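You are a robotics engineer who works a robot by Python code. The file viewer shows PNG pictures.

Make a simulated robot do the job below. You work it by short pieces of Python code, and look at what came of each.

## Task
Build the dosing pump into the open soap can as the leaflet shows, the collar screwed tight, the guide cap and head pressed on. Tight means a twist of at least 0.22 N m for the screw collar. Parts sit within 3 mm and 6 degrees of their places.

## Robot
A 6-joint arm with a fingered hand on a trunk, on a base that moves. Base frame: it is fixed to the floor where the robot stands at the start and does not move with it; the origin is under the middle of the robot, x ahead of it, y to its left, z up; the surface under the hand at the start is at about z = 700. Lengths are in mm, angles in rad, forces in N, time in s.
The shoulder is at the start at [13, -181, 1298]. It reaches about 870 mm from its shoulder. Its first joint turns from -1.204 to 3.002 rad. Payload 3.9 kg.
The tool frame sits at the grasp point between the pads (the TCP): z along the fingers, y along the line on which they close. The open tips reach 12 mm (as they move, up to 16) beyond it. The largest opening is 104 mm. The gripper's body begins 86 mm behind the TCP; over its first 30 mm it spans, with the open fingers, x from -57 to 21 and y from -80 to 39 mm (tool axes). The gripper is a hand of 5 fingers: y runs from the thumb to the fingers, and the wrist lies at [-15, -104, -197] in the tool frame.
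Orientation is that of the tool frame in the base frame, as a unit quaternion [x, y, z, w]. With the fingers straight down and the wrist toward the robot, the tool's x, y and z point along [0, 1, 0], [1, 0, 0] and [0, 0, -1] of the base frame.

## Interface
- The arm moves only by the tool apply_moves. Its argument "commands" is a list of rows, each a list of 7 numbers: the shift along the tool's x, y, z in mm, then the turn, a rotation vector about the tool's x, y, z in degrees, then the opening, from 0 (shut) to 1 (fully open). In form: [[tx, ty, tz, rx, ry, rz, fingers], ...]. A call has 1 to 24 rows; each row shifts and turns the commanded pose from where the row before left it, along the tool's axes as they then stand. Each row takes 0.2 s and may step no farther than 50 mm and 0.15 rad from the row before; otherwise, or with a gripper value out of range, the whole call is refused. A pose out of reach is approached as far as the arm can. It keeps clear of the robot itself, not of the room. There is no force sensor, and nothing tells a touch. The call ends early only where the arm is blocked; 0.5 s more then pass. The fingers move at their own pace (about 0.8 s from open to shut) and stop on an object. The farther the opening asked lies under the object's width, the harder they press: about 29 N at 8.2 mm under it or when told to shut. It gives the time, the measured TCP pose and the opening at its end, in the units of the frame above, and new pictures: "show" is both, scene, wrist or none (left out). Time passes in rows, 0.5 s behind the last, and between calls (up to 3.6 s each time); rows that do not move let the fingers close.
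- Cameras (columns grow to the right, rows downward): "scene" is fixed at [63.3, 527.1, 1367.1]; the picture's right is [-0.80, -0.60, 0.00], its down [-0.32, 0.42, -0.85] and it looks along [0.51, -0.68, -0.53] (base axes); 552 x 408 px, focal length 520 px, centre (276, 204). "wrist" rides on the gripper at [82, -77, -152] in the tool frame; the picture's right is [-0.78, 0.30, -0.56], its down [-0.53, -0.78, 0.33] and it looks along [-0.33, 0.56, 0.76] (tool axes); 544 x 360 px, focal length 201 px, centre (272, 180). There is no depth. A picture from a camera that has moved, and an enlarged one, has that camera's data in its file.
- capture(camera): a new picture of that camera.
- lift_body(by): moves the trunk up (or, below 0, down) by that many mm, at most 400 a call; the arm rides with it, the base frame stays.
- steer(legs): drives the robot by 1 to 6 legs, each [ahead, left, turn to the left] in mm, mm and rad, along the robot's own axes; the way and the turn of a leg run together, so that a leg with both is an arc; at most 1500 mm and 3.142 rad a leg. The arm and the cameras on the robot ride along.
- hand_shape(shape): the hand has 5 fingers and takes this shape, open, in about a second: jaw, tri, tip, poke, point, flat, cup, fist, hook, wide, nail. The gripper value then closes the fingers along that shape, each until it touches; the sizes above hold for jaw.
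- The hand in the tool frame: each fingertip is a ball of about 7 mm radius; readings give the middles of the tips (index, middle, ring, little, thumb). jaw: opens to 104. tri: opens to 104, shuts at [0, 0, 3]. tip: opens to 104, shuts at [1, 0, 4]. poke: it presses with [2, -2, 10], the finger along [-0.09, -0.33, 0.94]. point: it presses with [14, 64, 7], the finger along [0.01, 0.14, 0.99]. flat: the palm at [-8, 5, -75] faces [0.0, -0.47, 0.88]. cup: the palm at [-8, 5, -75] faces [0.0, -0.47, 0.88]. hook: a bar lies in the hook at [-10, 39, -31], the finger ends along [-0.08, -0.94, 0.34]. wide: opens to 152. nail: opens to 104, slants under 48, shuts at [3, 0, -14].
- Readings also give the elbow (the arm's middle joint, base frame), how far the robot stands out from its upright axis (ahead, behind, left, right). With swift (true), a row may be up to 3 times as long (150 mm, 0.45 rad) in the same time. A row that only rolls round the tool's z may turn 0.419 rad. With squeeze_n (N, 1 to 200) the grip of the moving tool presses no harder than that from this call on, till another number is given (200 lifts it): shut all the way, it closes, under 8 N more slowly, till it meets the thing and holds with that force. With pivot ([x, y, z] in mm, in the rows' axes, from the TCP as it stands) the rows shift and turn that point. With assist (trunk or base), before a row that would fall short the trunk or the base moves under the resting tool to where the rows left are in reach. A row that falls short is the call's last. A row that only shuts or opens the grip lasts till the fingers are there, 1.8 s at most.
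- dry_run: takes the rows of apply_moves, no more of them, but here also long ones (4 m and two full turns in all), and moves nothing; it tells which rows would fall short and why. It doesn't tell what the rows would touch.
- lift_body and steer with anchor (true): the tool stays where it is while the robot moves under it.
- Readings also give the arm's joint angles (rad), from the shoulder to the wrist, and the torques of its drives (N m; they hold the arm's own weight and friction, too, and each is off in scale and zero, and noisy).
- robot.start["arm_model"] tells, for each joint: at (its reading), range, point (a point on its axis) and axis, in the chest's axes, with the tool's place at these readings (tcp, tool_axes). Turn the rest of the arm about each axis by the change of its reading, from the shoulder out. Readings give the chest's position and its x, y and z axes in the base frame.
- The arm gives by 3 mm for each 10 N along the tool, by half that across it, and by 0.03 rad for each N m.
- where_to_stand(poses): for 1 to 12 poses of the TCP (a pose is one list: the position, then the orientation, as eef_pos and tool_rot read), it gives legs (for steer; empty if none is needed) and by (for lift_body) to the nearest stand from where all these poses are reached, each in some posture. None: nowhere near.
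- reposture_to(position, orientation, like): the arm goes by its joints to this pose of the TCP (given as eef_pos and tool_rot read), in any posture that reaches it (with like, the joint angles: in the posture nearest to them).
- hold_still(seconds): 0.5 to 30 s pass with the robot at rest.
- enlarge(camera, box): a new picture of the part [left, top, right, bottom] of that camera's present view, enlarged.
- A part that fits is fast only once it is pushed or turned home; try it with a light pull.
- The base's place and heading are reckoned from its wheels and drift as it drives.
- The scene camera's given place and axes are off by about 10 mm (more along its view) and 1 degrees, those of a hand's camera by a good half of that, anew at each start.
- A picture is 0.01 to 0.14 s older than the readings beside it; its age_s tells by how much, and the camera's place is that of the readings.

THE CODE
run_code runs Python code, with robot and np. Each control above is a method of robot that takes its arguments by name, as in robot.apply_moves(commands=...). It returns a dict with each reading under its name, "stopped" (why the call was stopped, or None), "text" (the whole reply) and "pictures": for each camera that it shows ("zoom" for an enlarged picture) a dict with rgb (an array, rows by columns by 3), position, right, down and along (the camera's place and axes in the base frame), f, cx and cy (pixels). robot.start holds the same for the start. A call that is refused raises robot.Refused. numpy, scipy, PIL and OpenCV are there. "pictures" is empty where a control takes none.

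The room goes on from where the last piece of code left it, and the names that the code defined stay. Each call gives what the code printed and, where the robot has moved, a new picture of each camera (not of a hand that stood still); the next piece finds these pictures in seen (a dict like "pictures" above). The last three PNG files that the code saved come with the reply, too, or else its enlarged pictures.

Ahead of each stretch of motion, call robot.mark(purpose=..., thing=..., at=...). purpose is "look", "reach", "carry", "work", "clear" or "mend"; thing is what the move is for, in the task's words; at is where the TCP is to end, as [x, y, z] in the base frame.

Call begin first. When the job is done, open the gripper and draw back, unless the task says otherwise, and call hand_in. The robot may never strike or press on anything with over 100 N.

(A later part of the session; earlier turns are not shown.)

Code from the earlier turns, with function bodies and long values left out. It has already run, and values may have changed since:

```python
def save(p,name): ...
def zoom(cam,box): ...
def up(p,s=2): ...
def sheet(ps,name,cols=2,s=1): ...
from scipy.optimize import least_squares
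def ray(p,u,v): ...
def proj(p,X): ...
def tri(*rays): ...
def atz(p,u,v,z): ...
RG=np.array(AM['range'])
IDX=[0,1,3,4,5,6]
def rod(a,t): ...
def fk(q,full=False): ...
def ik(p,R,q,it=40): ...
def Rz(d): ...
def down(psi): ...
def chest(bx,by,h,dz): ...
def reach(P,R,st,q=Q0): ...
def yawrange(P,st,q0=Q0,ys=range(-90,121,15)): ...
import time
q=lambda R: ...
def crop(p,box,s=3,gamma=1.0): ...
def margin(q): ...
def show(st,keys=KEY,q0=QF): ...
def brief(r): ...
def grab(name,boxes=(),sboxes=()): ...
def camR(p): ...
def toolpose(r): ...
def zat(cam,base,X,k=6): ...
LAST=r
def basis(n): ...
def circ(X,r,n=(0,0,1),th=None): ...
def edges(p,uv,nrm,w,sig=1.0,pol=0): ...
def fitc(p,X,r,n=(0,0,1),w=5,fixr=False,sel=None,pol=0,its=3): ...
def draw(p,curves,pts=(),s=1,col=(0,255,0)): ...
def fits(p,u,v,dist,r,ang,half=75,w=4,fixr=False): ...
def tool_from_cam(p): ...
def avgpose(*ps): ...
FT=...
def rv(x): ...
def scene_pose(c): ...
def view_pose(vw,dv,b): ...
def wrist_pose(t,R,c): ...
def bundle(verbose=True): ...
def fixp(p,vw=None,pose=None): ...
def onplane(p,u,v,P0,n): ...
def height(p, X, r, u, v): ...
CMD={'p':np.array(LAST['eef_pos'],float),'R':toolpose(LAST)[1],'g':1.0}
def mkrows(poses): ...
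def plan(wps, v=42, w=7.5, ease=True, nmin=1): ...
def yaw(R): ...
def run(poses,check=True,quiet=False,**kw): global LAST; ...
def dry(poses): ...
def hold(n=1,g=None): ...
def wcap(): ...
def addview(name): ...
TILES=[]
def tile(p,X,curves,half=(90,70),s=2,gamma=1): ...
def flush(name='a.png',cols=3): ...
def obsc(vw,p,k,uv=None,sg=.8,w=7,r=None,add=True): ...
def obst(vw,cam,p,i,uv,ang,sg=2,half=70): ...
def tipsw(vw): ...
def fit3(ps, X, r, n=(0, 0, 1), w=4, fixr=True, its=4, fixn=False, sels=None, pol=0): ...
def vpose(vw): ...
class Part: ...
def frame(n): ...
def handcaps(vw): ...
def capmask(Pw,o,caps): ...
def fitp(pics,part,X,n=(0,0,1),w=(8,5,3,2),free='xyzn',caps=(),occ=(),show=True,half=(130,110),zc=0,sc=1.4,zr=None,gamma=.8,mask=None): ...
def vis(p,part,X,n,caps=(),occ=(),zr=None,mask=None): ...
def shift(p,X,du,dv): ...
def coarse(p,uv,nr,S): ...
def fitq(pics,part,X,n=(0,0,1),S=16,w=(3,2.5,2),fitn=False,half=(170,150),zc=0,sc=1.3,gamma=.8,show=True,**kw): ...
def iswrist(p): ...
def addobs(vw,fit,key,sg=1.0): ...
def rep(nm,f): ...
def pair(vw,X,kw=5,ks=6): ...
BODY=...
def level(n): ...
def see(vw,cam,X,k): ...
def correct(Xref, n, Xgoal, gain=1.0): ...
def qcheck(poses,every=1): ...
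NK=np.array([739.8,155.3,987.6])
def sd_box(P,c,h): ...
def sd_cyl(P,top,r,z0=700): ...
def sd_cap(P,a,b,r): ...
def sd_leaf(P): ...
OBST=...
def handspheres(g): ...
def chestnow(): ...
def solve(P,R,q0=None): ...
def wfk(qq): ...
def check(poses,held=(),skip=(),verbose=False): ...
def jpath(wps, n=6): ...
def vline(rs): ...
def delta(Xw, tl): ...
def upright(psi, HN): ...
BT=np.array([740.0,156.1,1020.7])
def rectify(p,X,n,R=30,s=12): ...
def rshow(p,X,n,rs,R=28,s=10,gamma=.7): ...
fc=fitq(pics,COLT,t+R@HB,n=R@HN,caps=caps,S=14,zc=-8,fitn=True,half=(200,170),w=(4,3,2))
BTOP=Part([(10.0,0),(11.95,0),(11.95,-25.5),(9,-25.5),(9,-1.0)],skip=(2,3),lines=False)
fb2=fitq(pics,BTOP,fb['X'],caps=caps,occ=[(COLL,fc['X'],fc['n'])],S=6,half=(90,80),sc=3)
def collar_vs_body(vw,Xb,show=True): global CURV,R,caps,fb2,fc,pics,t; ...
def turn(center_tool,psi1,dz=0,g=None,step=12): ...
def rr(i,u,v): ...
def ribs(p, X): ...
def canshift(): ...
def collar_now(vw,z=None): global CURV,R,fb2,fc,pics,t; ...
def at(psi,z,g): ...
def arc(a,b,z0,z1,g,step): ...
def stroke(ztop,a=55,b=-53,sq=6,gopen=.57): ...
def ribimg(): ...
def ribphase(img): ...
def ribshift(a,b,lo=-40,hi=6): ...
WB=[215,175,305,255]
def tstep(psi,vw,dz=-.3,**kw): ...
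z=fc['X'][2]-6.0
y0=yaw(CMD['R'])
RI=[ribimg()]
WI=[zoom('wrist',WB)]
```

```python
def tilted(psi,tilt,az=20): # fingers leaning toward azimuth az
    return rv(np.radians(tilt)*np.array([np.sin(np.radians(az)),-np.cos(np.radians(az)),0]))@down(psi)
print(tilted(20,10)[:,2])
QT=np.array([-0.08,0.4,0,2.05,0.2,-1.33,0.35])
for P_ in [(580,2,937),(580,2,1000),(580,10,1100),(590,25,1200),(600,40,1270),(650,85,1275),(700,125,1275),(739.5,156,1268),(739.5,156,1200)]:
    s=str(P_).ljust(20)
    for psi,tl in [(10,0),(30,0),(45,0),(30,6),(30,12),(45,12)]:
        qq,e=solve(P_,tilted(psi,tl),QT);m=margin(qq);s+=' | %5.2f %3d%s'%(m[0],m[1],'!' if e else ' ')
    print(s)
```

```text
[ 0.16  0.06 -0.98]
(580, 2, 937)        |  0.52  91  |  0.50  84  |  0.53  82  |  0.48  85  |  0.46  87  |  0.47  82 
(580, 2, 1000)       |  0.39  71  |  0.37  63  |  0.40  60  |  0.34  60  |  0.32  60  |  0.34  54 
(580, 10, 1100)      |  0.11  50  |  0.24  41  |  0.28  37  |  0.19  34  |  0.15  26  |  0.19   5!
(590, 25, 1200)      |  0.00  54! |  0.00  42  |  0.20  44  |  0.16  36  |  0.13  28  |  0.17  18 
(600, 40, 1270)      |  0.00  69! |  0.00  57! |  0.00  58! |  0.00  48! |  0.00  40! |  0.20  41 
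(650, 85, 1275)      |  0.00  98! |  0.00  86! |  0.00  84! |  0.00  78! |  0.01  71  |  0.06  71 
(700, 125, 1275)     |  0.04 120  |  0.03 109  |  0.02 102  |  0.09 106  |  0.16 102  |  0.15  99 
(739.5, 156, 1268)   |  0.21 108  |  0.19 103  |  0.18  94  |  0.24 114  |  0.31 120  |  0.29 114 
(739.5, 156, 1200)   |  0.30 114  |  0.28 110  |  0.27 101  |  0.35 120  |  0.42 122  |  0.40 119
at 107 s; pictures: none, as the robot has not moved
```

```python
def optpath(qa,qb,n,g,held=(),skip=(),clear=22,wt=.6,init=None):
    c,Rc=chestnow();S=np.array(list(handspheres(g))+list(held));obs=[f for k,f in OBST.items() if k not in skip]
    def node(x):
        qq=np.zeros(7);qq[IDX]=x;pp,RR,pts,axs=fk(qq,True);P=Rc@pp+c;R=Rc@RR
        C=P+S[:,:3]@R.T;el=Rc@pts[2]+c
        out=[np.sqrt((np.maximum(0,clear-(f(C)-S[:,3]))**2).sum()+1e-9)*.02 for f in obs]
        out.append(max(0,100-OBST['right'](el[None])[0])*.02)
        out+=list(np.maximum(0,.13-np.minimum(qq-RG[:,0],RG[:,1]-qq)[IDX])*6)
        J=np.r_[np.cross(axs,pp-pts).T,250*axs.T];out.append(max(0,50-np.linalg.svd(J,compute_uv=False)[-1])*.02)
        out+=list(R[:2,2]*wt)
        return np.array(out),P
    X0=np.array([qa[IDX]+(qb-qa)[IDX]*u for u in np.linspace(0,1,n+2)]) if init is None else init
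    cache={}
    def nd(x):
        k=x.tobytes()
        if k not in cache: cache[k]=node(x)
        return cache[k]
    def f(x):
        X=np.r_[[qa[IDX]],x.reshape(n,6),[qb[IDX]]];N=[nd(np.array(a)) for a in X];Ps=np.array([a[1] for a in N])
        return np.concatenate([a[0] for a in N[1:-1]]+[np.diff(X,axis=0).ravel()*1.0,np.diff(X,2,axis=0).ravel()*3,np.diff(Ps,axis=0).ravel()*.004,np.diff(Ps,2,axis=0).ravel()*.01])
    s=least_squares(f,X0[1:-1].ravel(),max_nfev=40)
    out=[]
    for x in np.r_[s.x.reshape(n,6),[qb[IDX]]]:
        qq=np.zeros(7);qq[IDX]=x;out.append(wfk(qq))
    return out
TUBE_S=[(0,0,z,5) for z in range(20,236,12)]
t0=time.time()
for pa,pb in [(25,40)]:
    qa=solve((580,2,1000),pa,QT)[0];qb=solve((739.5,156,1272),pb,QT)[0]
    out=optpath(qa,qb,12,.15,TUBE_S,skip=('tube','tubestand'),clear=25)
    for P_,R_ in out:
        qq,e=solve(P_,R_,qa);qa=qq;print(P_.round(),round(yaw(R_)),'tip',(P_+R_[:,2]*232).round(),qq[IDX],np.round(margin(qq),2))
print(time.time()-t0)
```

```text
[ 593.   21. 1020.] 26 tip [593.  25. 788.] [ 0.11  0.51  2.12  0.42 -1.52  0.3 ] [ 0.4  68.25]
[ 605.   40. 1041.] 28 tip [604.  48. 810.] [ 0.21  0.45  2.09  0.42 -1.59  0.25] [ 0.42 71.99]
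[ 615.   60. 1063.] 30 tip [612.  72. 832.] [ 0.32  0.4   2.05  0.43 -1.66  0.2 ] [ 0.35 75.93]
[ 625.   80. 1086.] 32 tip [619.  96. 855.] [ 0.42  0.35  2.    0.44 -1.72  0.16] [ 0.28 80.23]
[ 633.  101. 1110.] 34 tip [625. 122. 879.] [ 0.52  0.3   1.95  0.44 -1.78  0.12] [ 0.23 85.01]
[ 641.  122. 1134.] 36 tip [629. 147. 903.] [ 0.62  0.26  1.89  0.45 -1.82  0.09] [ 0.18 90.35]
[ 650.  142. 1158.] 38 tip [635. 170. 928.] [ 0.72  0.22  1.81  0.45 -1.86  0.06] [ 0.15 96.26]
[ 659.  160. 1182.] 40 tip [643. 190. 953.] [ 0.81  0.18  1.74  0.44 -1.88  0.04] [  0.13 102.56]
[ 672.  171. 1206.] 41 tip [657. 201. 976.] [ 0.9   0.16  1.65  0.43 -1.88  0.01] [  0.12 108.64]
[ 687.  176. 1227.] 41 tip [675. 203. 996.] [ 0.99  0.15  1.56  0.4  -1.88 -0.03] [  0.13 112.57]
[ 704.  175. 1244.] 41 tip [ 695.  196. 1013.] [ 1.07  0.14  1.46  0.36 -1.87 -0.07] [  0.14 111.23]
[ 721.  169. 1260.] 41 tip [ 716.  181. 1028.] [ 1.14  0.14  1.35  0.31 -1.85 -0.12] [  0.15 105.29]
[ 739.  156. 1272.] 40 tip [ 739.  156. 1040.] [ 1.21  0.15  1.25  0.25 -1.83 -0.18] [ 0.18 97.38]
3.9923388957977295
at 107 s; pictures: none, as the robot has not moved
```

```python
robot.mark(purpose='clear',thing='screw collar',at=[741,157,1045])
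P=CMD['p'].copy();y0=yaw(CMD['R'])
OBST['neck']=lambda P:np.minimum(sd_cyl(P,NK+[0,0,33.5],12,950),sd_cyl(P,NK+[0,0,10],25.5,950))
ps0=hold(1,.57)+[(P+[0,0,d],down(y0),.57) for d in (10,32,50)]
r=run(ps0,squeeze_n=8,quiet=True)
robot.mark(purpose='reach',thing='dip tube',at=[580,2,937])
G=FT['tube']+[-.5,1.5,0]
ps=plan([((715,140,1052),18,.5),((625,50,1025),23,.32),(G+[0,0,28],25,.30)])
check(ps);r=run(ps)
wb=addview('u');t,R=vpose('u');CURV='u'
pics=[see('u','w',FT['tube']+[0,0,-8],6),see('u','s',FT['tube']+[0,0,-8],6)]
ps_=see('u','s',BT+[0,0,-20],6)
sheet(pics+[ps_],'a.png')
```

```text
8 rows; unreachable 0 margin [ 0.4 76.2] max dq 0.2 {'can': (26, 7), 'handle': (35, 2), 'neck': (19, 0), 'tube': (21, 7)}
t 111.5 cmd [579.13   4.   965.44] err [ 3.47 -2.6   0.76] rot err [ 0.1  -0.06 -0.09] yaw 24.9 gap 31.7 stopped None
 tips [8.8, 21.8, 4.0] [-9.5, 23.6, 3.4] [-0.7, -24.5, 2.7] q [-0.021, 0.501, 0.0, 2.072, 0.358, -1.368, 0.295] tau [12.04, 5.2, -0.48, 6.14, -0.66, 0.82, 0.02] chest [17.6, 72.7, 1345.6]
cam-tool [ 0.48  0.74 -1.5 ] view-cmd [ 3.71 -2.23  0.01]
at 112 s; pictures: scene, wrist, a.png
```

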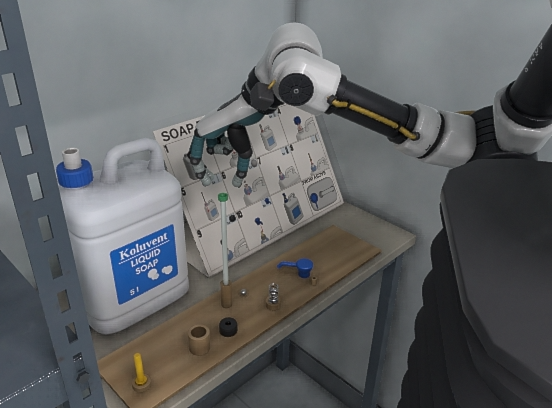

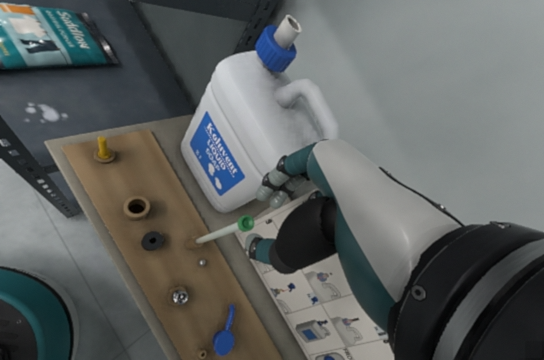

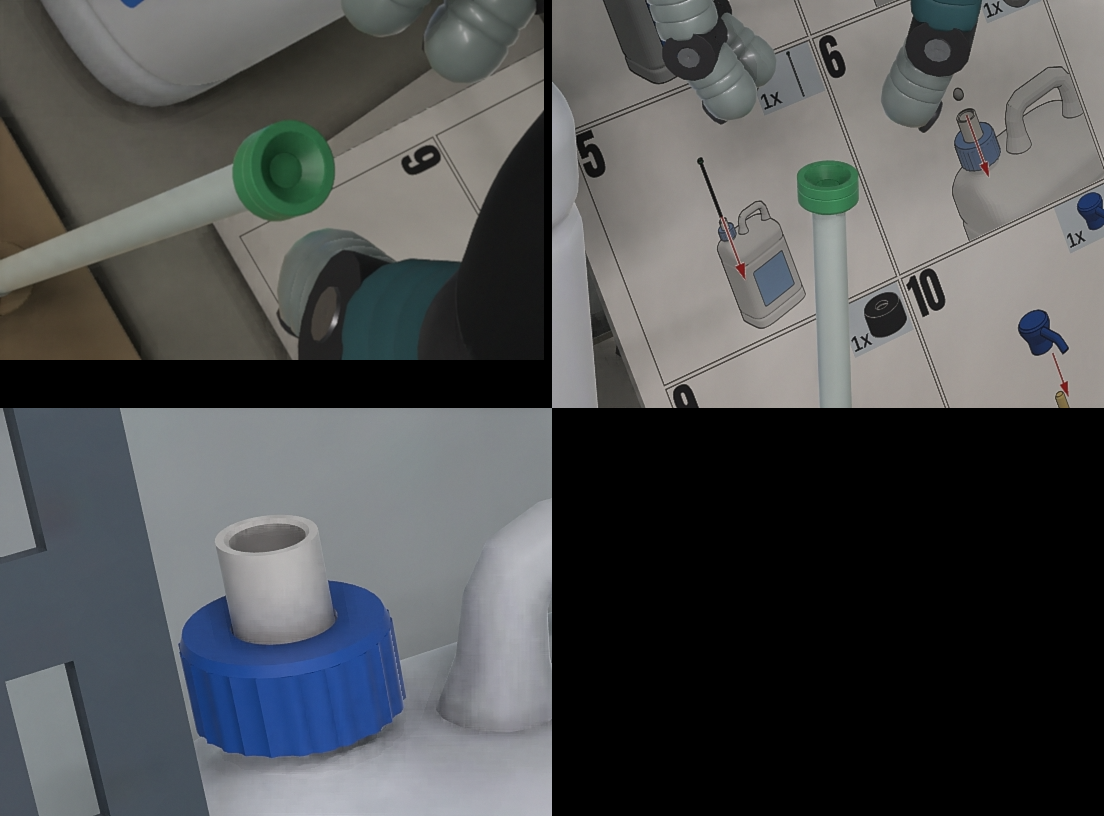

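```python
TUBE=Part([(6.8,0),(8.2,0),(8.2,-7.5),(4.25,-7.5),(4.25,-232),(3,-232),(3,-4)],skip=(3,5,6))
caps=handcaps('u')
ft=fitq(pics,TUBE,FT['tube'],caps=caps,S=22,zr=(-70,1),fitn=True,half=(110,100),sc=2.4,zc=-8);rep('tube',ft)
ft=fitq(pics,TUBE,ft['X'],n=ft['n'],caps=caps,S=5,zr=(-70,1),fitn=True,show=False);rep('tube',ft)
print(R.T@(ft['X']-t))
flush(cols=2)
```

```text
tube [579.4    3.39 938.62] tilt [ 0.34 -0.39] miss [0.61 0.61] res 0.48
tube [579.45   3.34 938.62] tilt [ 0.21 -0.31] miss [0.64 0.64] res 0.49
[ 2.79 -2.49 26.83]
at 112 s; pictures: a.png
```

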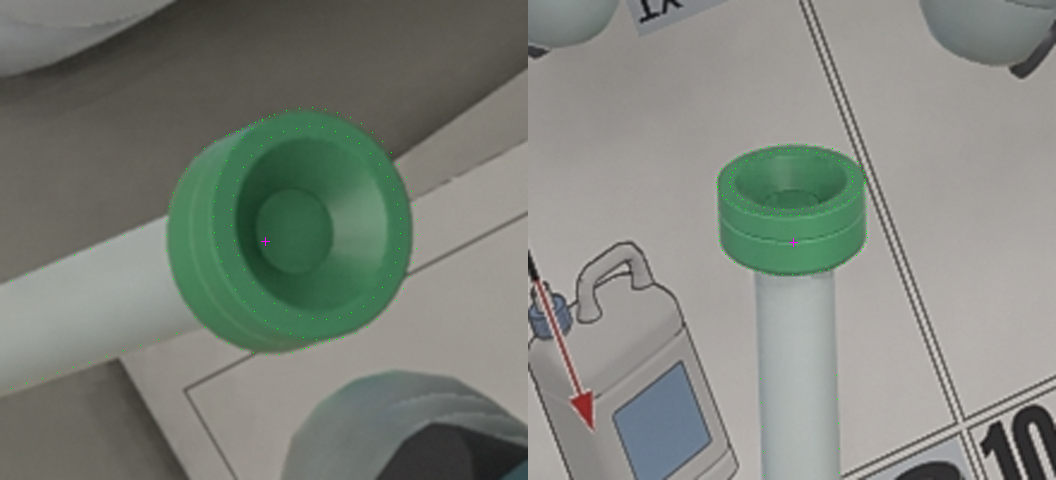

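```python
TUBE=Part([(6.2,0),(8.0,-.1),(8.0,-7.6),(4.35,-7.6),(4.35,-232),(3,-232),(3,-4)],skip=(3,5,6))
Xt=(ft['X']+FT['tube'])/2
P=CMD['p']+delta(Xt,[.3,-.8,-.3])
r=run([(P+[0,0,d],CMD['R'],.30) for d in (18,7,2,0)])
wb=addview('v');t,R=vpose('v');CURV='v'
pics=[see('v','w',Xt+[0,0,-4],6),see('v','s',Xt+[0,0,-4],6)];caps=handcaps('v')
ft=fitq(pics,TUBE,Xt,caps=caps,S=18,zr=(-70,1),half=(200,160),sc=1.4,zc=-4);rep('tube',ft)
print(R.T@(ft['X']-t))
flush(cols=2)
```

```text
t 113.4 cmd [576.68   5.21 937.72] err [ 1.92 -2.91 -0.02] rot err [-0.06 -0.1  -0.19] yaw 24.8 gap 31.7 stopped None
 tips [8.8, 21.8, 4.0] [-9.5, 23.6, 3.4] [-0.7, -24.5, 2.7] q [-0.047, 0.445, 0.0, 2.018, 0.312, -1.3, 0.253] tau [11.27, 4.7, -0.16, 6.32, -0.79, 1.05, 0.0] chest [17.5, 72.8, 1345.6]
cam-tool [-0.5   0.27 -0.67] view-cmd [ 1.67 -2.78 -0.35]
tube [579.97   2.02 937.5 ] tilt [0. 0.] miss [0.05 0.05] res 0.26
[-1.06  1.29 -0.13]
at 113 s; pictures: scene, wrist, a.png
```

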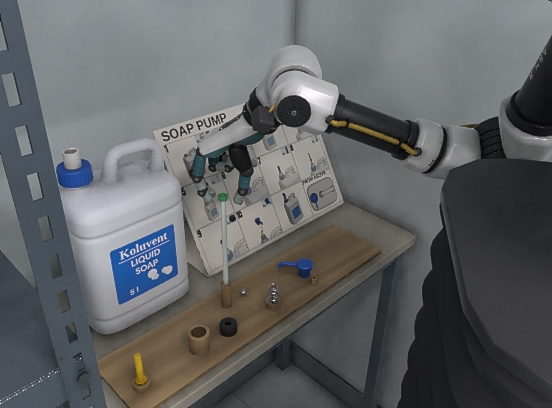

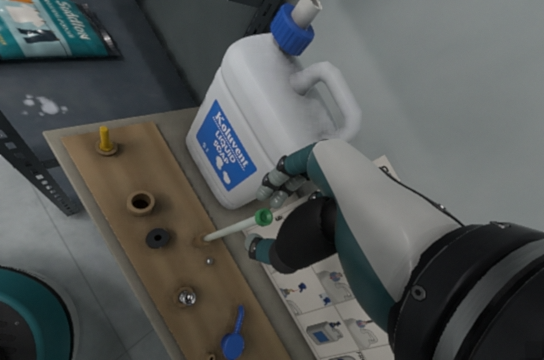

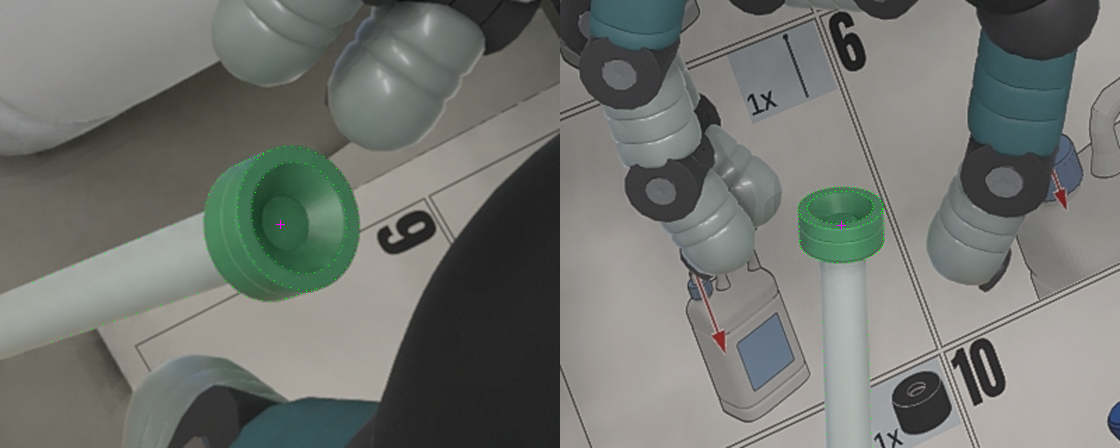

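```python
P=CMD['p']+CMD['R']@[-1.1,1.6,0]
r=run([(P,CMD['R'],.24),(P,CMD['R'],0.)],squeeze_n=5)
wb=addview('w');t,R=vpose('w');CURV='w'
pics=[see('w','w',Xt+[0,0,-4],6),see('w','s',Xt+[0,0,-4],6)];caps=handcaps('w')
ft=fitq(pics,TUBE,ft['X'],caps=caps,S=18,zr=(-70,1),fitn=True,half=(200,160),sc=1.4,zc=-4);rep('tube',ft)
print(R.T@(ft['X']-t))
flush(cols=2)
```

```text
t 115.1 cmd [578.59   4.89 937.72] err [ 2.81 -2.29 -0.12] rot err [-0.06 -0.1  -0.19] yaw 24.8 gap 9.8 stopped None
 tips [9.3, 7.8, 4.2] [-8.5, 11.9, 4.2] [1.3, -13.7, 2.9] q [-0.04, 0.443, 0.0, 2.009, 0.312, -1.299, 0.25] tau [10.43, 4.73, -0.22, 6.37, -0.71, 1.02, 0.02] chest [17.6, 72.8, 1345.6]
cam-tool [ 1.42  0.26 -1.21] view-cmd [ 3.52 -2.16 -0.72]
tube [582.28   0.56 937.48] tilt [ 0.48 -0.25] miss [0.58 0.58] res 0.27
[-2.04 -0.76 -0.48]
at 115 s; pictures: scene, wrist, a.png
```

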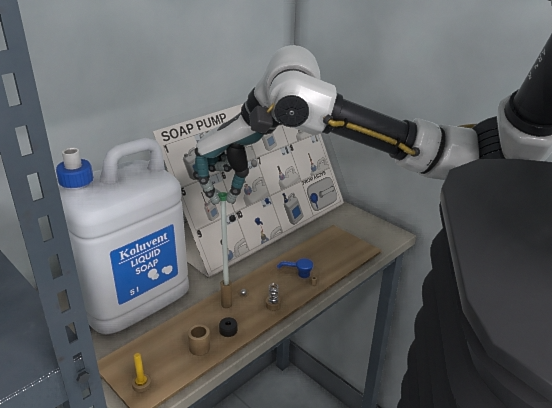

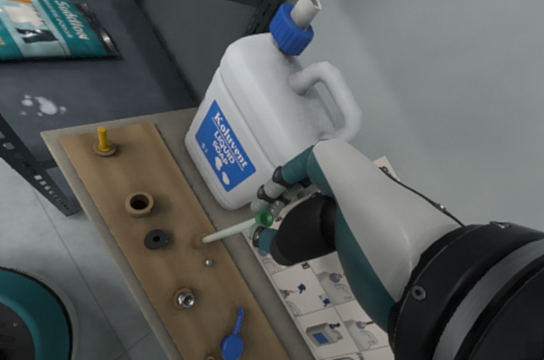

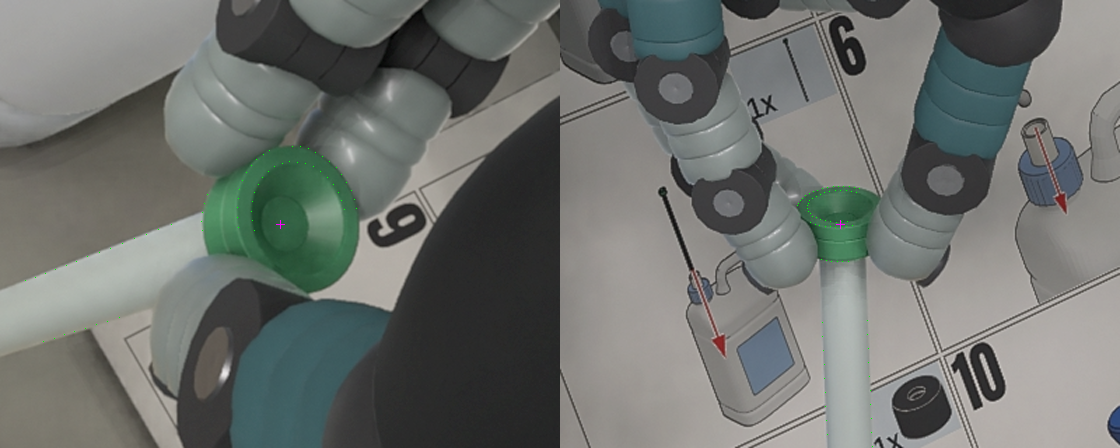

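```python
robot.mark(purpose='carry',thing='dip tube',at=[740,156,1035])
P=CMD['p'].copy()
r=run([(P+[-.5,.5,d],CMD['R'],0.) for d in (5,16,32,48,62,70)])
def tube_pose(vw,X,n,S=25,kw=2.2,ks=2.2,zmid=-116):
    global t,R,CURV,ft,pics,caps
    addview(vw);t,R=vpose(vw);CURV=vw;caps=handcaps(vw)
    X=t+R@X;n=R@n
    top=[see(vw,'w',X,6),see(vw,'s',X,6)]
    f1=fitq(top,TUBE,X,n=n,caps=caps,S=14,zr=(-30,1),half=(140,120),sc=1.4,zc=-4);rep('top',f1);print(' in hand',R.T@(f1['X']-t))
    pics=[see(vw,'w',X-n*200,5),see(vw,'s',X-n*210,5)]
    return f1
f1=tube_pose('x',np.array([-2,-.8,-.5]),np.array([0,0,-1.]))
TILES+= [draw(p,[circ(f1['X']-[0,0,232],4.35)]) for p in pics]
flush(cols=2)
```

```text
t 116.8 cmd [ 578.09    5.39 1007.72] err [ 3.01 -2.79 -0.82] rot err [-0.06 -0.1  -0.19] yaw 24.8 gap 8.8 stopped None
 tips [9.3, 7.8, 4.2] [-7.2, 11.5, 3.4] [-0.1, -15.0, 3.1] q [0.026, 0.548, 0.0, 2.155, 0.403, -1.482, 0.346] tau [12.25, 5.64, 0.01, 5.61, -0.64, 0.92, 0.09] chest [17.7, 72.7, 1345.6]
cam-tool [-0.61  1.    0.08] view-cmd [ 2.7  -2.29 -0.78]
top [ 581.35    1.   1007.2 ] tilt [-0.04 -0.04] miss [0.2 0.2] res 0.37
 in hand [-2.14 -0.38 -0.26]
at 117 s; pictures: scene, wrist, a.png
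```

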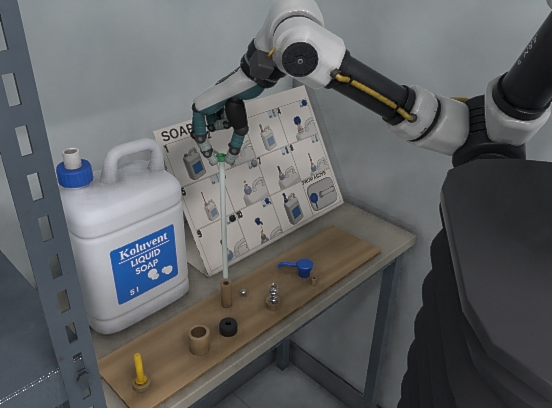

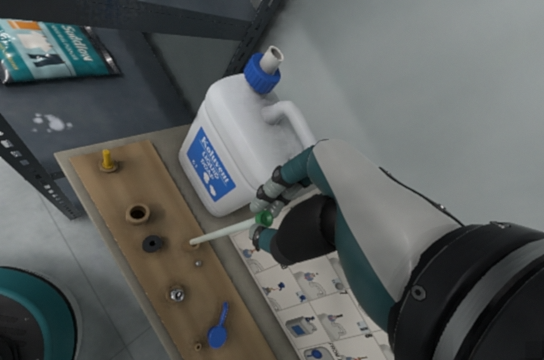

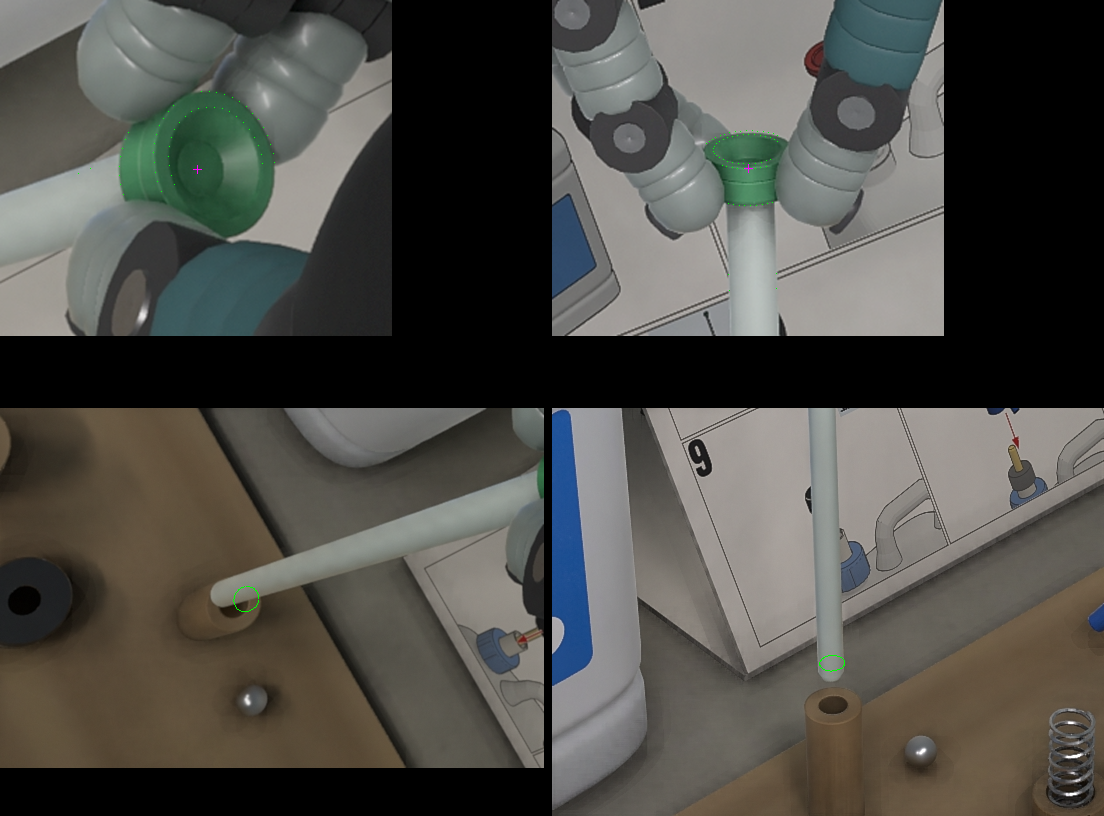

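```python
Xtip,e=tri(ray(pics[0],221,187),ray(pics[1],278.5,267));print(Xtip,e,Xtip-f1['X'],np.linalg.norm(Xtip-f1['X']))
for L in (228,230,232,234): print(L,atz(pics[0],221,187,f1['X'][2]-L)-f1['X'],atz(pics[1],278.5,267,f1['X'][2]-L)-f1['X'])
sheet([crop(pics[0],(190,150,290,230),5),crop(pics[1],(230,230,330,310),5)],'a.png')
```

```text
[575.11   8.25 777.58] [np.float64(0.15657392100251727), np.float64(0.15657392100263873)] [  -6.23    7.25 -229.62] 229.81432821299236
228 [  -6.76    7.3  -228.  ] [  -7.5     8.78 -228.  ]
230 [  -6.27    7.13 -230.  ] [  -5.76    6.98 -230.  ]
232 [  -5.77    6.96 -232.  ] [  -4.01    5.19 -232.  ]
234 [  -5.28    6.79 -234.  ] [  -2.26    3.39 -234.  ]
at 117 s; pictures: a.png
```

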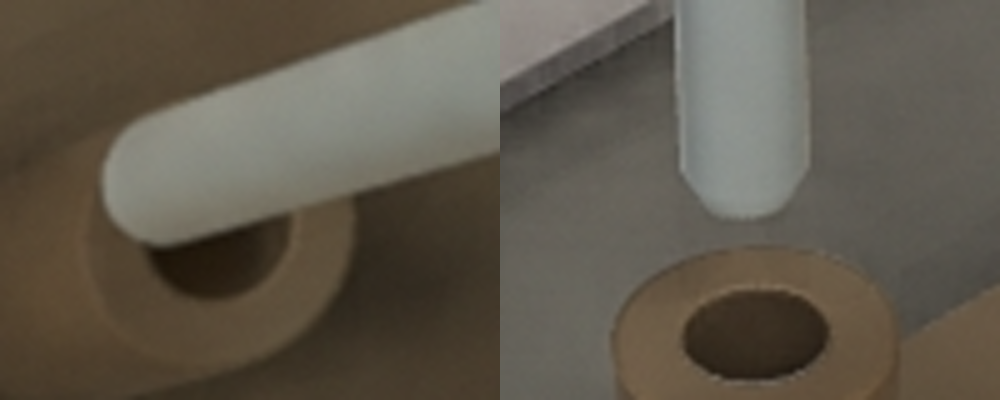

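```python
TUBE=Part([(6.2,0),(8.0,-.1),(8.0,-7.6),(4.35,-7.6),(4.35,-227),(2.9,-230),(2,-230),(2,-4)],skip=(3,4,6,7))
HB=R.T@(f1['X']-t);nT=(f1['X']-Xtip)/np.linalg.norm(f1['X']-Xtip);HN=R.T@nT;print(HB,HN)
TUBE_S=[(*(HB-HN*z),5) for z in range(20,232,10)]
ERR=np.array([2.5,-2.4,-.5]);BT=np.array([739.4,156.3,1021.0])
Rn=upright(40,HN);Pend=BT+[0,0,230+14]-Rn@HB
qa=np.array(LAST['joint angles']);qb=solve(Pend,Rn,QT)[0];print(qb,margin(qb))
out=optpath(qa,qb,12,.15,TUBE_S,skip=('tube',),clear=32)
ps=plan([(P_-ERR,R_,0.) for P_,R_ in out],v=32,w=5)
check([(P_+ERR,R_,.15) for P_,R_,g in ps],held=TUBE_S,skip=('tube',))
for P_,R_,g in ps: print((P_+ERR).round(),round(yaw(R_)),(P_+ERR+R_@(HB-230*HN)).round())
dry(ps);
```

```text
[-2.14 -0.38 -0.26] [-0.04  0.01 -1.  ]
[ 1.18  0.13  0.    1.28  0.21 -1.81 -0.2 ] (np.float64(0.19889162560053375), np.float64(101.69157745418487))
14 rows; unreachable 0 margin [ 0.13 65.36] max dq 0.11 {'can': (29, 9), 'neck': (7, 12), 'tubestand': (25, 0)}
[ 586.   12. 1016.] 25 [580.  19. 787.]
[ 598.   32. 1036.] 27 [592.  43. 807.]
[ 610.   52. 1056.] 28 [603.  66. 827.]
[ 620.   73. 1077.] 30 [611.  90. 848.]
[ 629.   94. 1098.] 32 [617. 115. 869.]
[ 636.  115. 1119.] 34 [621. 139. 891.]
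[ 644.  136. 1141.] 36 [625. 163. 913.]
[ 651.  156. 1163.] 38 [630. 185. 936.]
[ 660.  174. 1186.] 40 [638. 204. 960.]
[ 674.  185. 1211.] 41 [653. 214. 984.]
[ 694.  186. 1235.] 41 [ 678.  208. 1007.]
[ 716.  177. 1254.] 41 [ 708.  189. 1025.]
[ 732.  165. 1262.] 40 [ 730.  167. 1033.]
[ 738.  158. 1265.] 40 [ 739.  156. 1035.]
14 rows; dry: every row is in reach
fingertips at the last pose, as now bent (base frame): [[738.0, 171.0, 1260.0], [751.0, 159.0, 1261.0], [747.0, 137.0, 1326.0], [754.0, 127.0, 1333.0], [726.0, 149.0, 1261.0]]
at 117 s; pictures: scene, wrist
```

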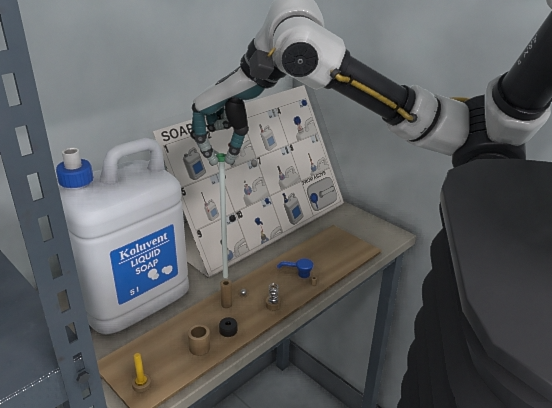

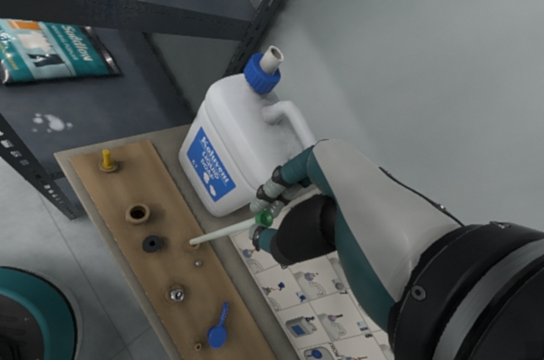

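```python
r=run(ps)
def tube_tip(vw,Xb,S=14,zr=(-231,-170),occ=True):
    global t,R,CURV,ft,fb2,pics,caps,Xtop
    addview(vw);t,R=vpose(vw);CURV=vw;caps=handcaps(vw)
    Xtop=t+R@HB;n=R@HN
    pics=[see(vw,'w',Xb+[0,0,25],6),see(vw,'s',Xb+[0,0,15],6)]
    return pics
pics=tube_tip('y',BT)
sheet([draw(p,[circ(Xtop-230*(R@HN),3),circ(BT,12)],s=2) for p in pics],'a.png',1)
```

```text
t 120.7 cmd [ 735.8   160.57 1265.16] err [ 3.   -2.47 -2.06] rot err [-0.14  0.02  0.04] yaw 40.1 gap 7.8 stopped None
 tips [8.6, 7.0, 4.2] [-9.1, 11.5, 3.7] [-0.3, -14.1, 3.1] q [1.175, 0.124, 0.0, 1.297, 0.202, -1.82, -0.197] tau [28.52, 0.14, -0.12, 5.91, -0.32, 0.89, 0.07] chest [20.3, 75.4, 1346.1]
cam-tool [-0.63 -0.15 -1.1 ] view-cmd [ 2.69 -2.55 -2.61]
at 121 s; pictures: scene, wrist, a.png
```

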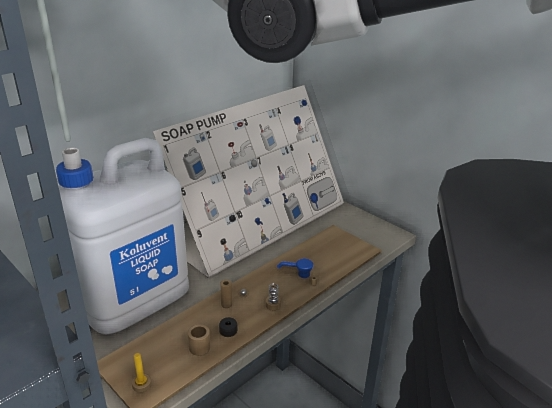

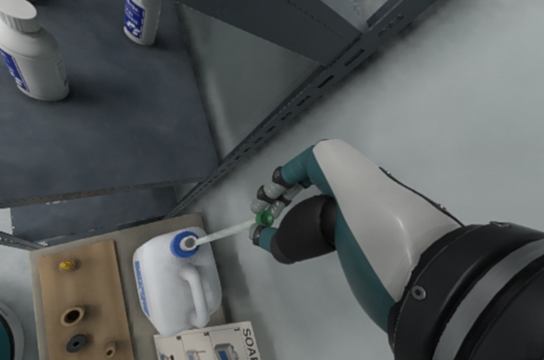

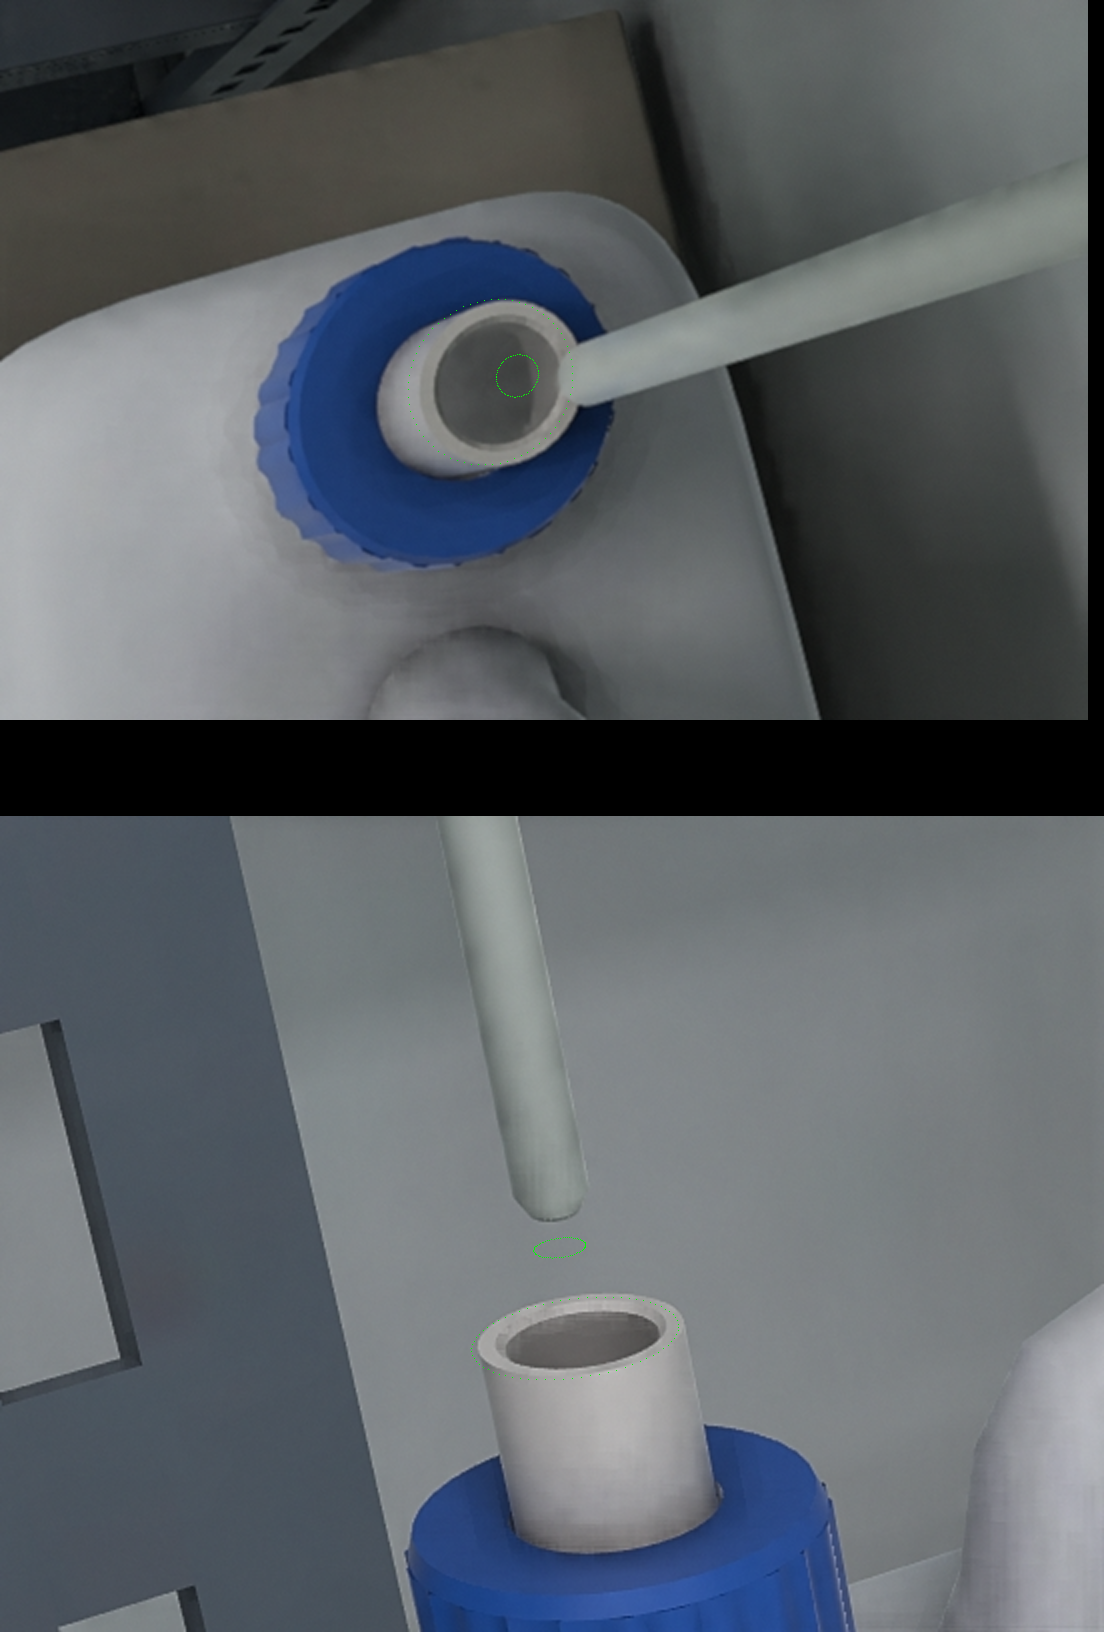

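```python
fb2=fitq(pics,BTOP,BT,S=14,half=(110,90),sc=1.6);rep('body',fb2)
Xtip,e=tri(ray(pics[0],289,189),ray(pics[1],276,197.5));print('tip',Xtip,e,Xtip-fb2['X'])
pt=see('y','w',Xtop,6)
f1=fitq([pt],TUBE,Xtop,n=(Xtop-Xtip),caps=caps,S=14,zr=(-30,1),half=(140,120),sc=1.4,zc=-4);print(R.T@(f1['X']-t),np.linalg.norm(f1['X']-Xtip))
n0=(f1['X']-Xtip)/np.linalg.norm(f1['X']-Xtip)
pics2=[see('y','w',BT+[0,0,100],4),see('y','s',BT+[0,0,70],4)]
X,n,e=fitp(pics2+pics,TUBE,Xtip+230*n0,n0,caps=caps,w=(4,3,2),zc=-190,half=(200,170),sc=1.2);print(X,np.degrees(n[:2]),e,X-230*n,np.degrees(n0[:2]))
flush(cols=3)
```

```text
body [ 740.62  155.2  1020.74] tilt [0. 0.] miss [0.36 0.36] res 0.24
tip [ 746.88  151.9  1034.31] [np.float64(0.01238442307048279), np.float64(0.012384423070596317)] [ 6.25 -3.3  13.57]
[-2.3  -0.15 -0.5 ] 228.97388190419812
[ 738.56  156.14 1264.78] [-1.6   0.97] 0.24 [ 744.97  152.25 1034.9 ] [-1.76  1.07]
at 121 s; pictures: a.png
```

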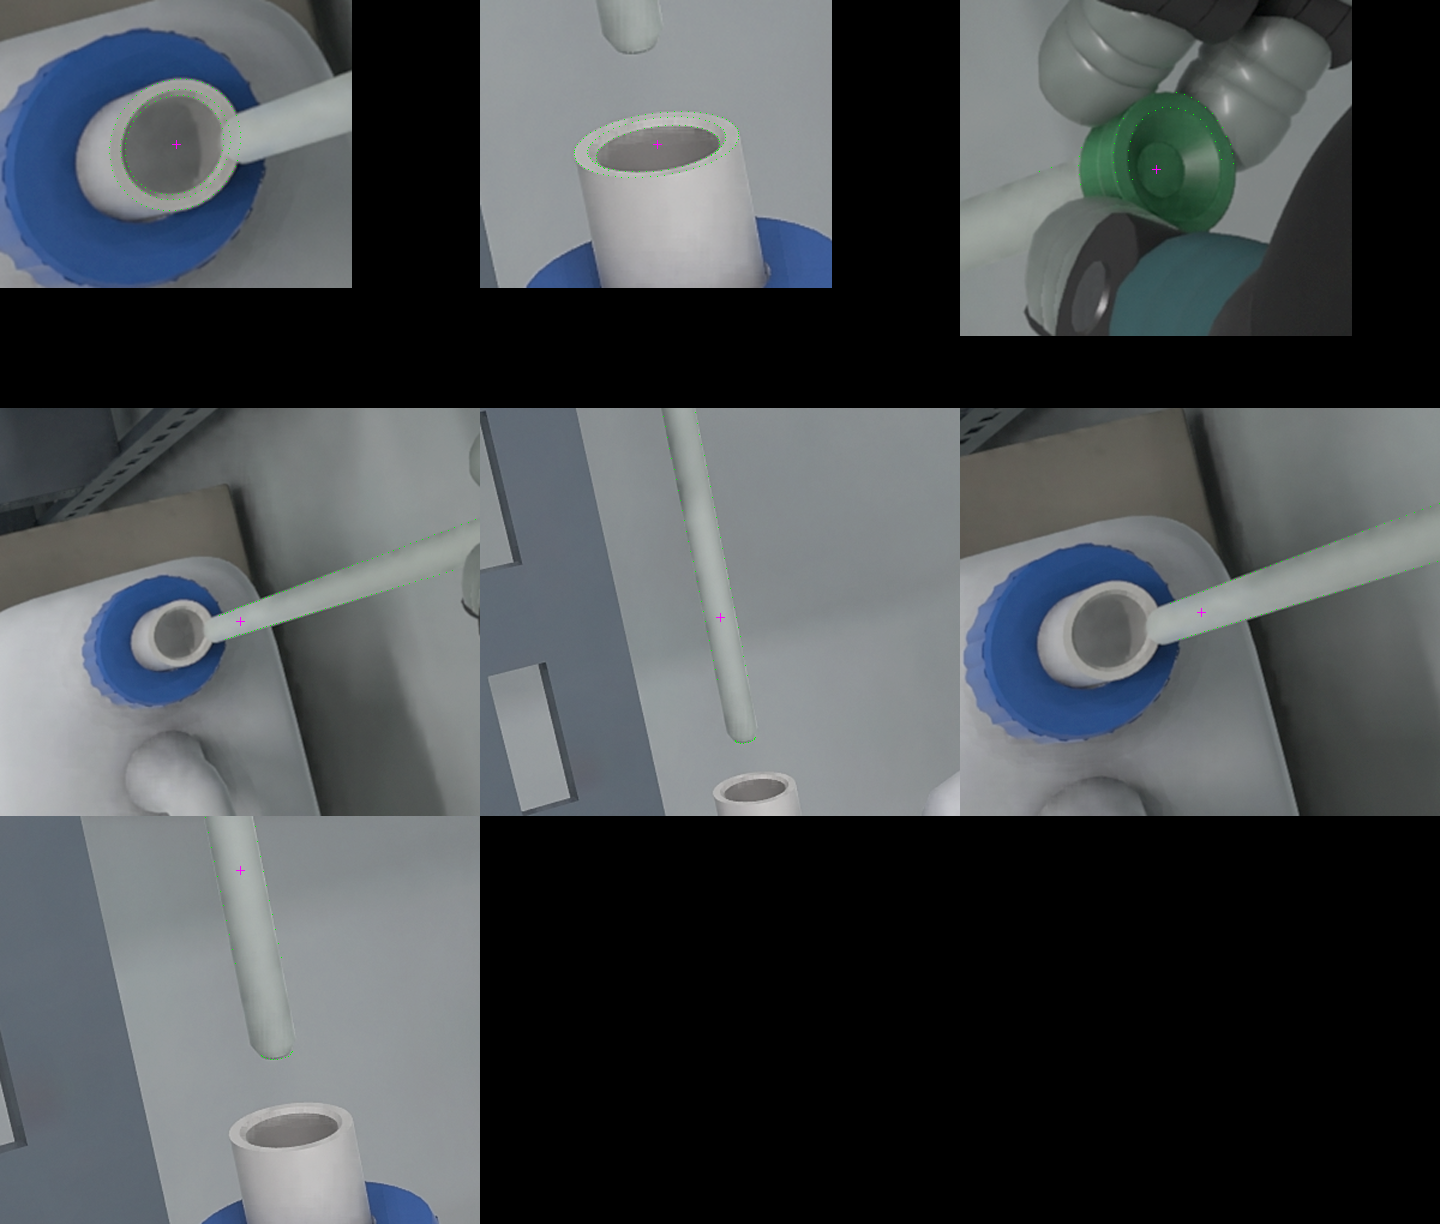

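```python
nT=np.array([np.radians(-1.65),np.radians(1.0),1]);nT/=np.linalg.norm(nT)
tip=(Xtip+np.array([744.97,152.25,1034.9]))/2
HN=R.T@nT
P,Rn=correct(tip,nT,fb2['X']+[0,0,2.5])
r=run([(P+[0,0,9],Rn,0.),(P+[0,0,3],Rn,0.),(P,Rn,0.)])
def tubefit(vw,zr):
    global pics,Xb,X,n
    pics=tube_tip(vw,BT)
    n0=R@HN
    pics2=[see(vw,'w',BT+[0,0,70],4),see(vw,'s',BT+[0,0,60],4)]
    fb=fitq(pics,BTOP,BT,S=14,occ=[(TUBE,Xtop,n0)],show=False);Xb=fb['X'];rep('body',fb)
    X,n,e=fitp(pics2+pics,TUBE,Xtop,n0,caps=caps,occ=[(BODY,Xb,(0,0,1))],w=(9,6,4,3,2),zr=zr,show=False)
    for p in pics: tile(p,Xb+[0,0,12],[vis(p,TUBE,X,n,zr=zr)[1],circ(Xb,12)],(200,170),1.4)
    print('top-body',X-Xb,'tilt',np.degrees(n[:2]),e,'at mouth',(X-n*(X[2]-Xb[2])/n[2]-Xb),'tip',X-230*n-Xb);flush(cols=2)
tubefit('z',(-231,1))
```

```text
t 121.7 cmd [ 737.06  159.72 1253.98] err [ 3.44 -2.22 -0.88] rot err [ 0.09  0.2  -0.06] yaw 39.9 gap 7.8 stopped None
 tips [8.6, 7.0, 4.2] [-9.1, 11.5, 3.7] [-0.3, -14.1, 3.1] q [1.169, 0.138, 0.0, 1.274, 0.239, -1.81, -0.182] tau [28.14, 0.52, -0.08, 5.76, -0.38, 1.14, 0.0] chest [20.3, 75.4, 1346.1]
cam-tool [-1.    0.57  0.67] view-cmd [ 2.94 -1.94 -0.55]
body [ 740.45  154.95 1020.69] tilt [0. 0.] miss [0.05 0.05] res 0.23
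top-body [  0.39   0.7  234.32] tilt [ 0.25 -0.23] 0.3 at mouth [-0.64  1.62  0.  ] tip [-0.62  1.6   4.32]
at 122 s; pictures: scene, wrist, a.png
```

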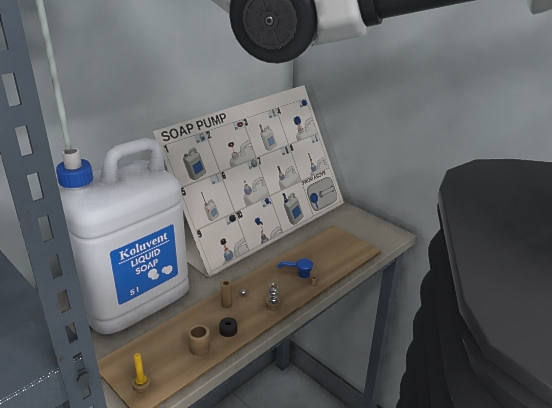

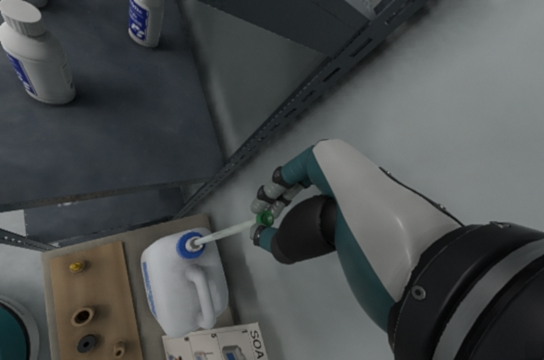

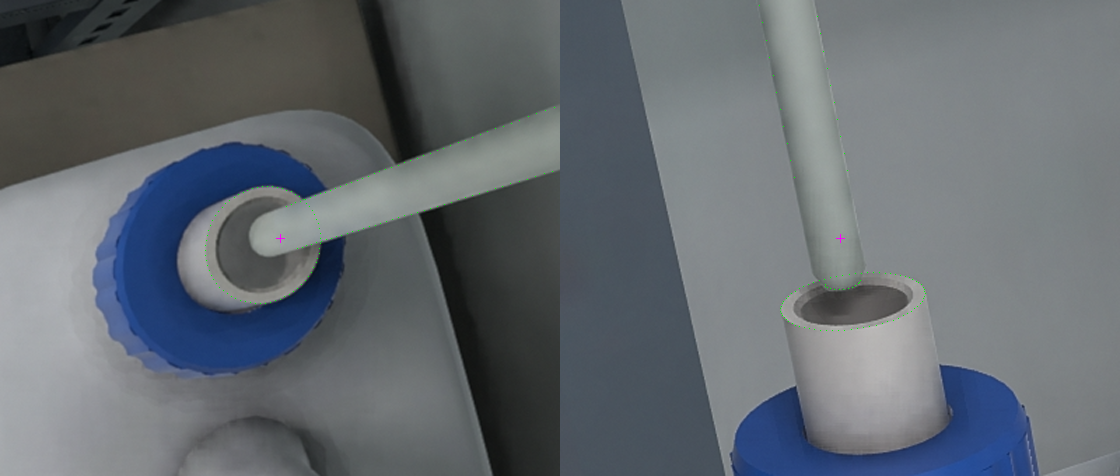

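```python
HN=R.T@n
P,Rn=correct(X-230*n,n,np.r_[Xb[:2],(X-230*n)[2]],gain=.7)
r=run([(P-[0,0,d],Rn,0.) for d in (4,16,34,52,64,69)])
tubefit('z2',(-165,1))
```

```text
t 123.3 cmd [ 736.98  158.75 1184.98] err [ 2.02 -0.95 -0.18] rot err [-0.2  -0.05  0.05] yaw 40.0 gap 7.8 stopped None
 tips [8.6, 7.0, 4.2] [-9.1, 11.5, 3.7] [-2.0, -13.9, 2.3] q [1.011, 0.143, 0.0, 1.342, 0.243, -1.717, -0.188] tau [27.31, 0.63, -0.36, 6.02, -0.41, 1.09, 0.01] chest [20.2, 75.2, 1346.1]
cam-tool [-0.65  0.3  -0.54] view-cmd [ 1.69 -0.8  -0.44]
body [ 739.82  155.92 1021.25] tilt [0. 0.] miss [0.6 0.6] res 0.23
top-body [ -3.48   0.24 169.79] tilt [-0.17  0.17] 0.26 at mouth [-2.96 -0.26  0.  ] tip [ -2.77  -0.44 -60.21]
at 123 s; pictures: scene, wrist, a.png
```

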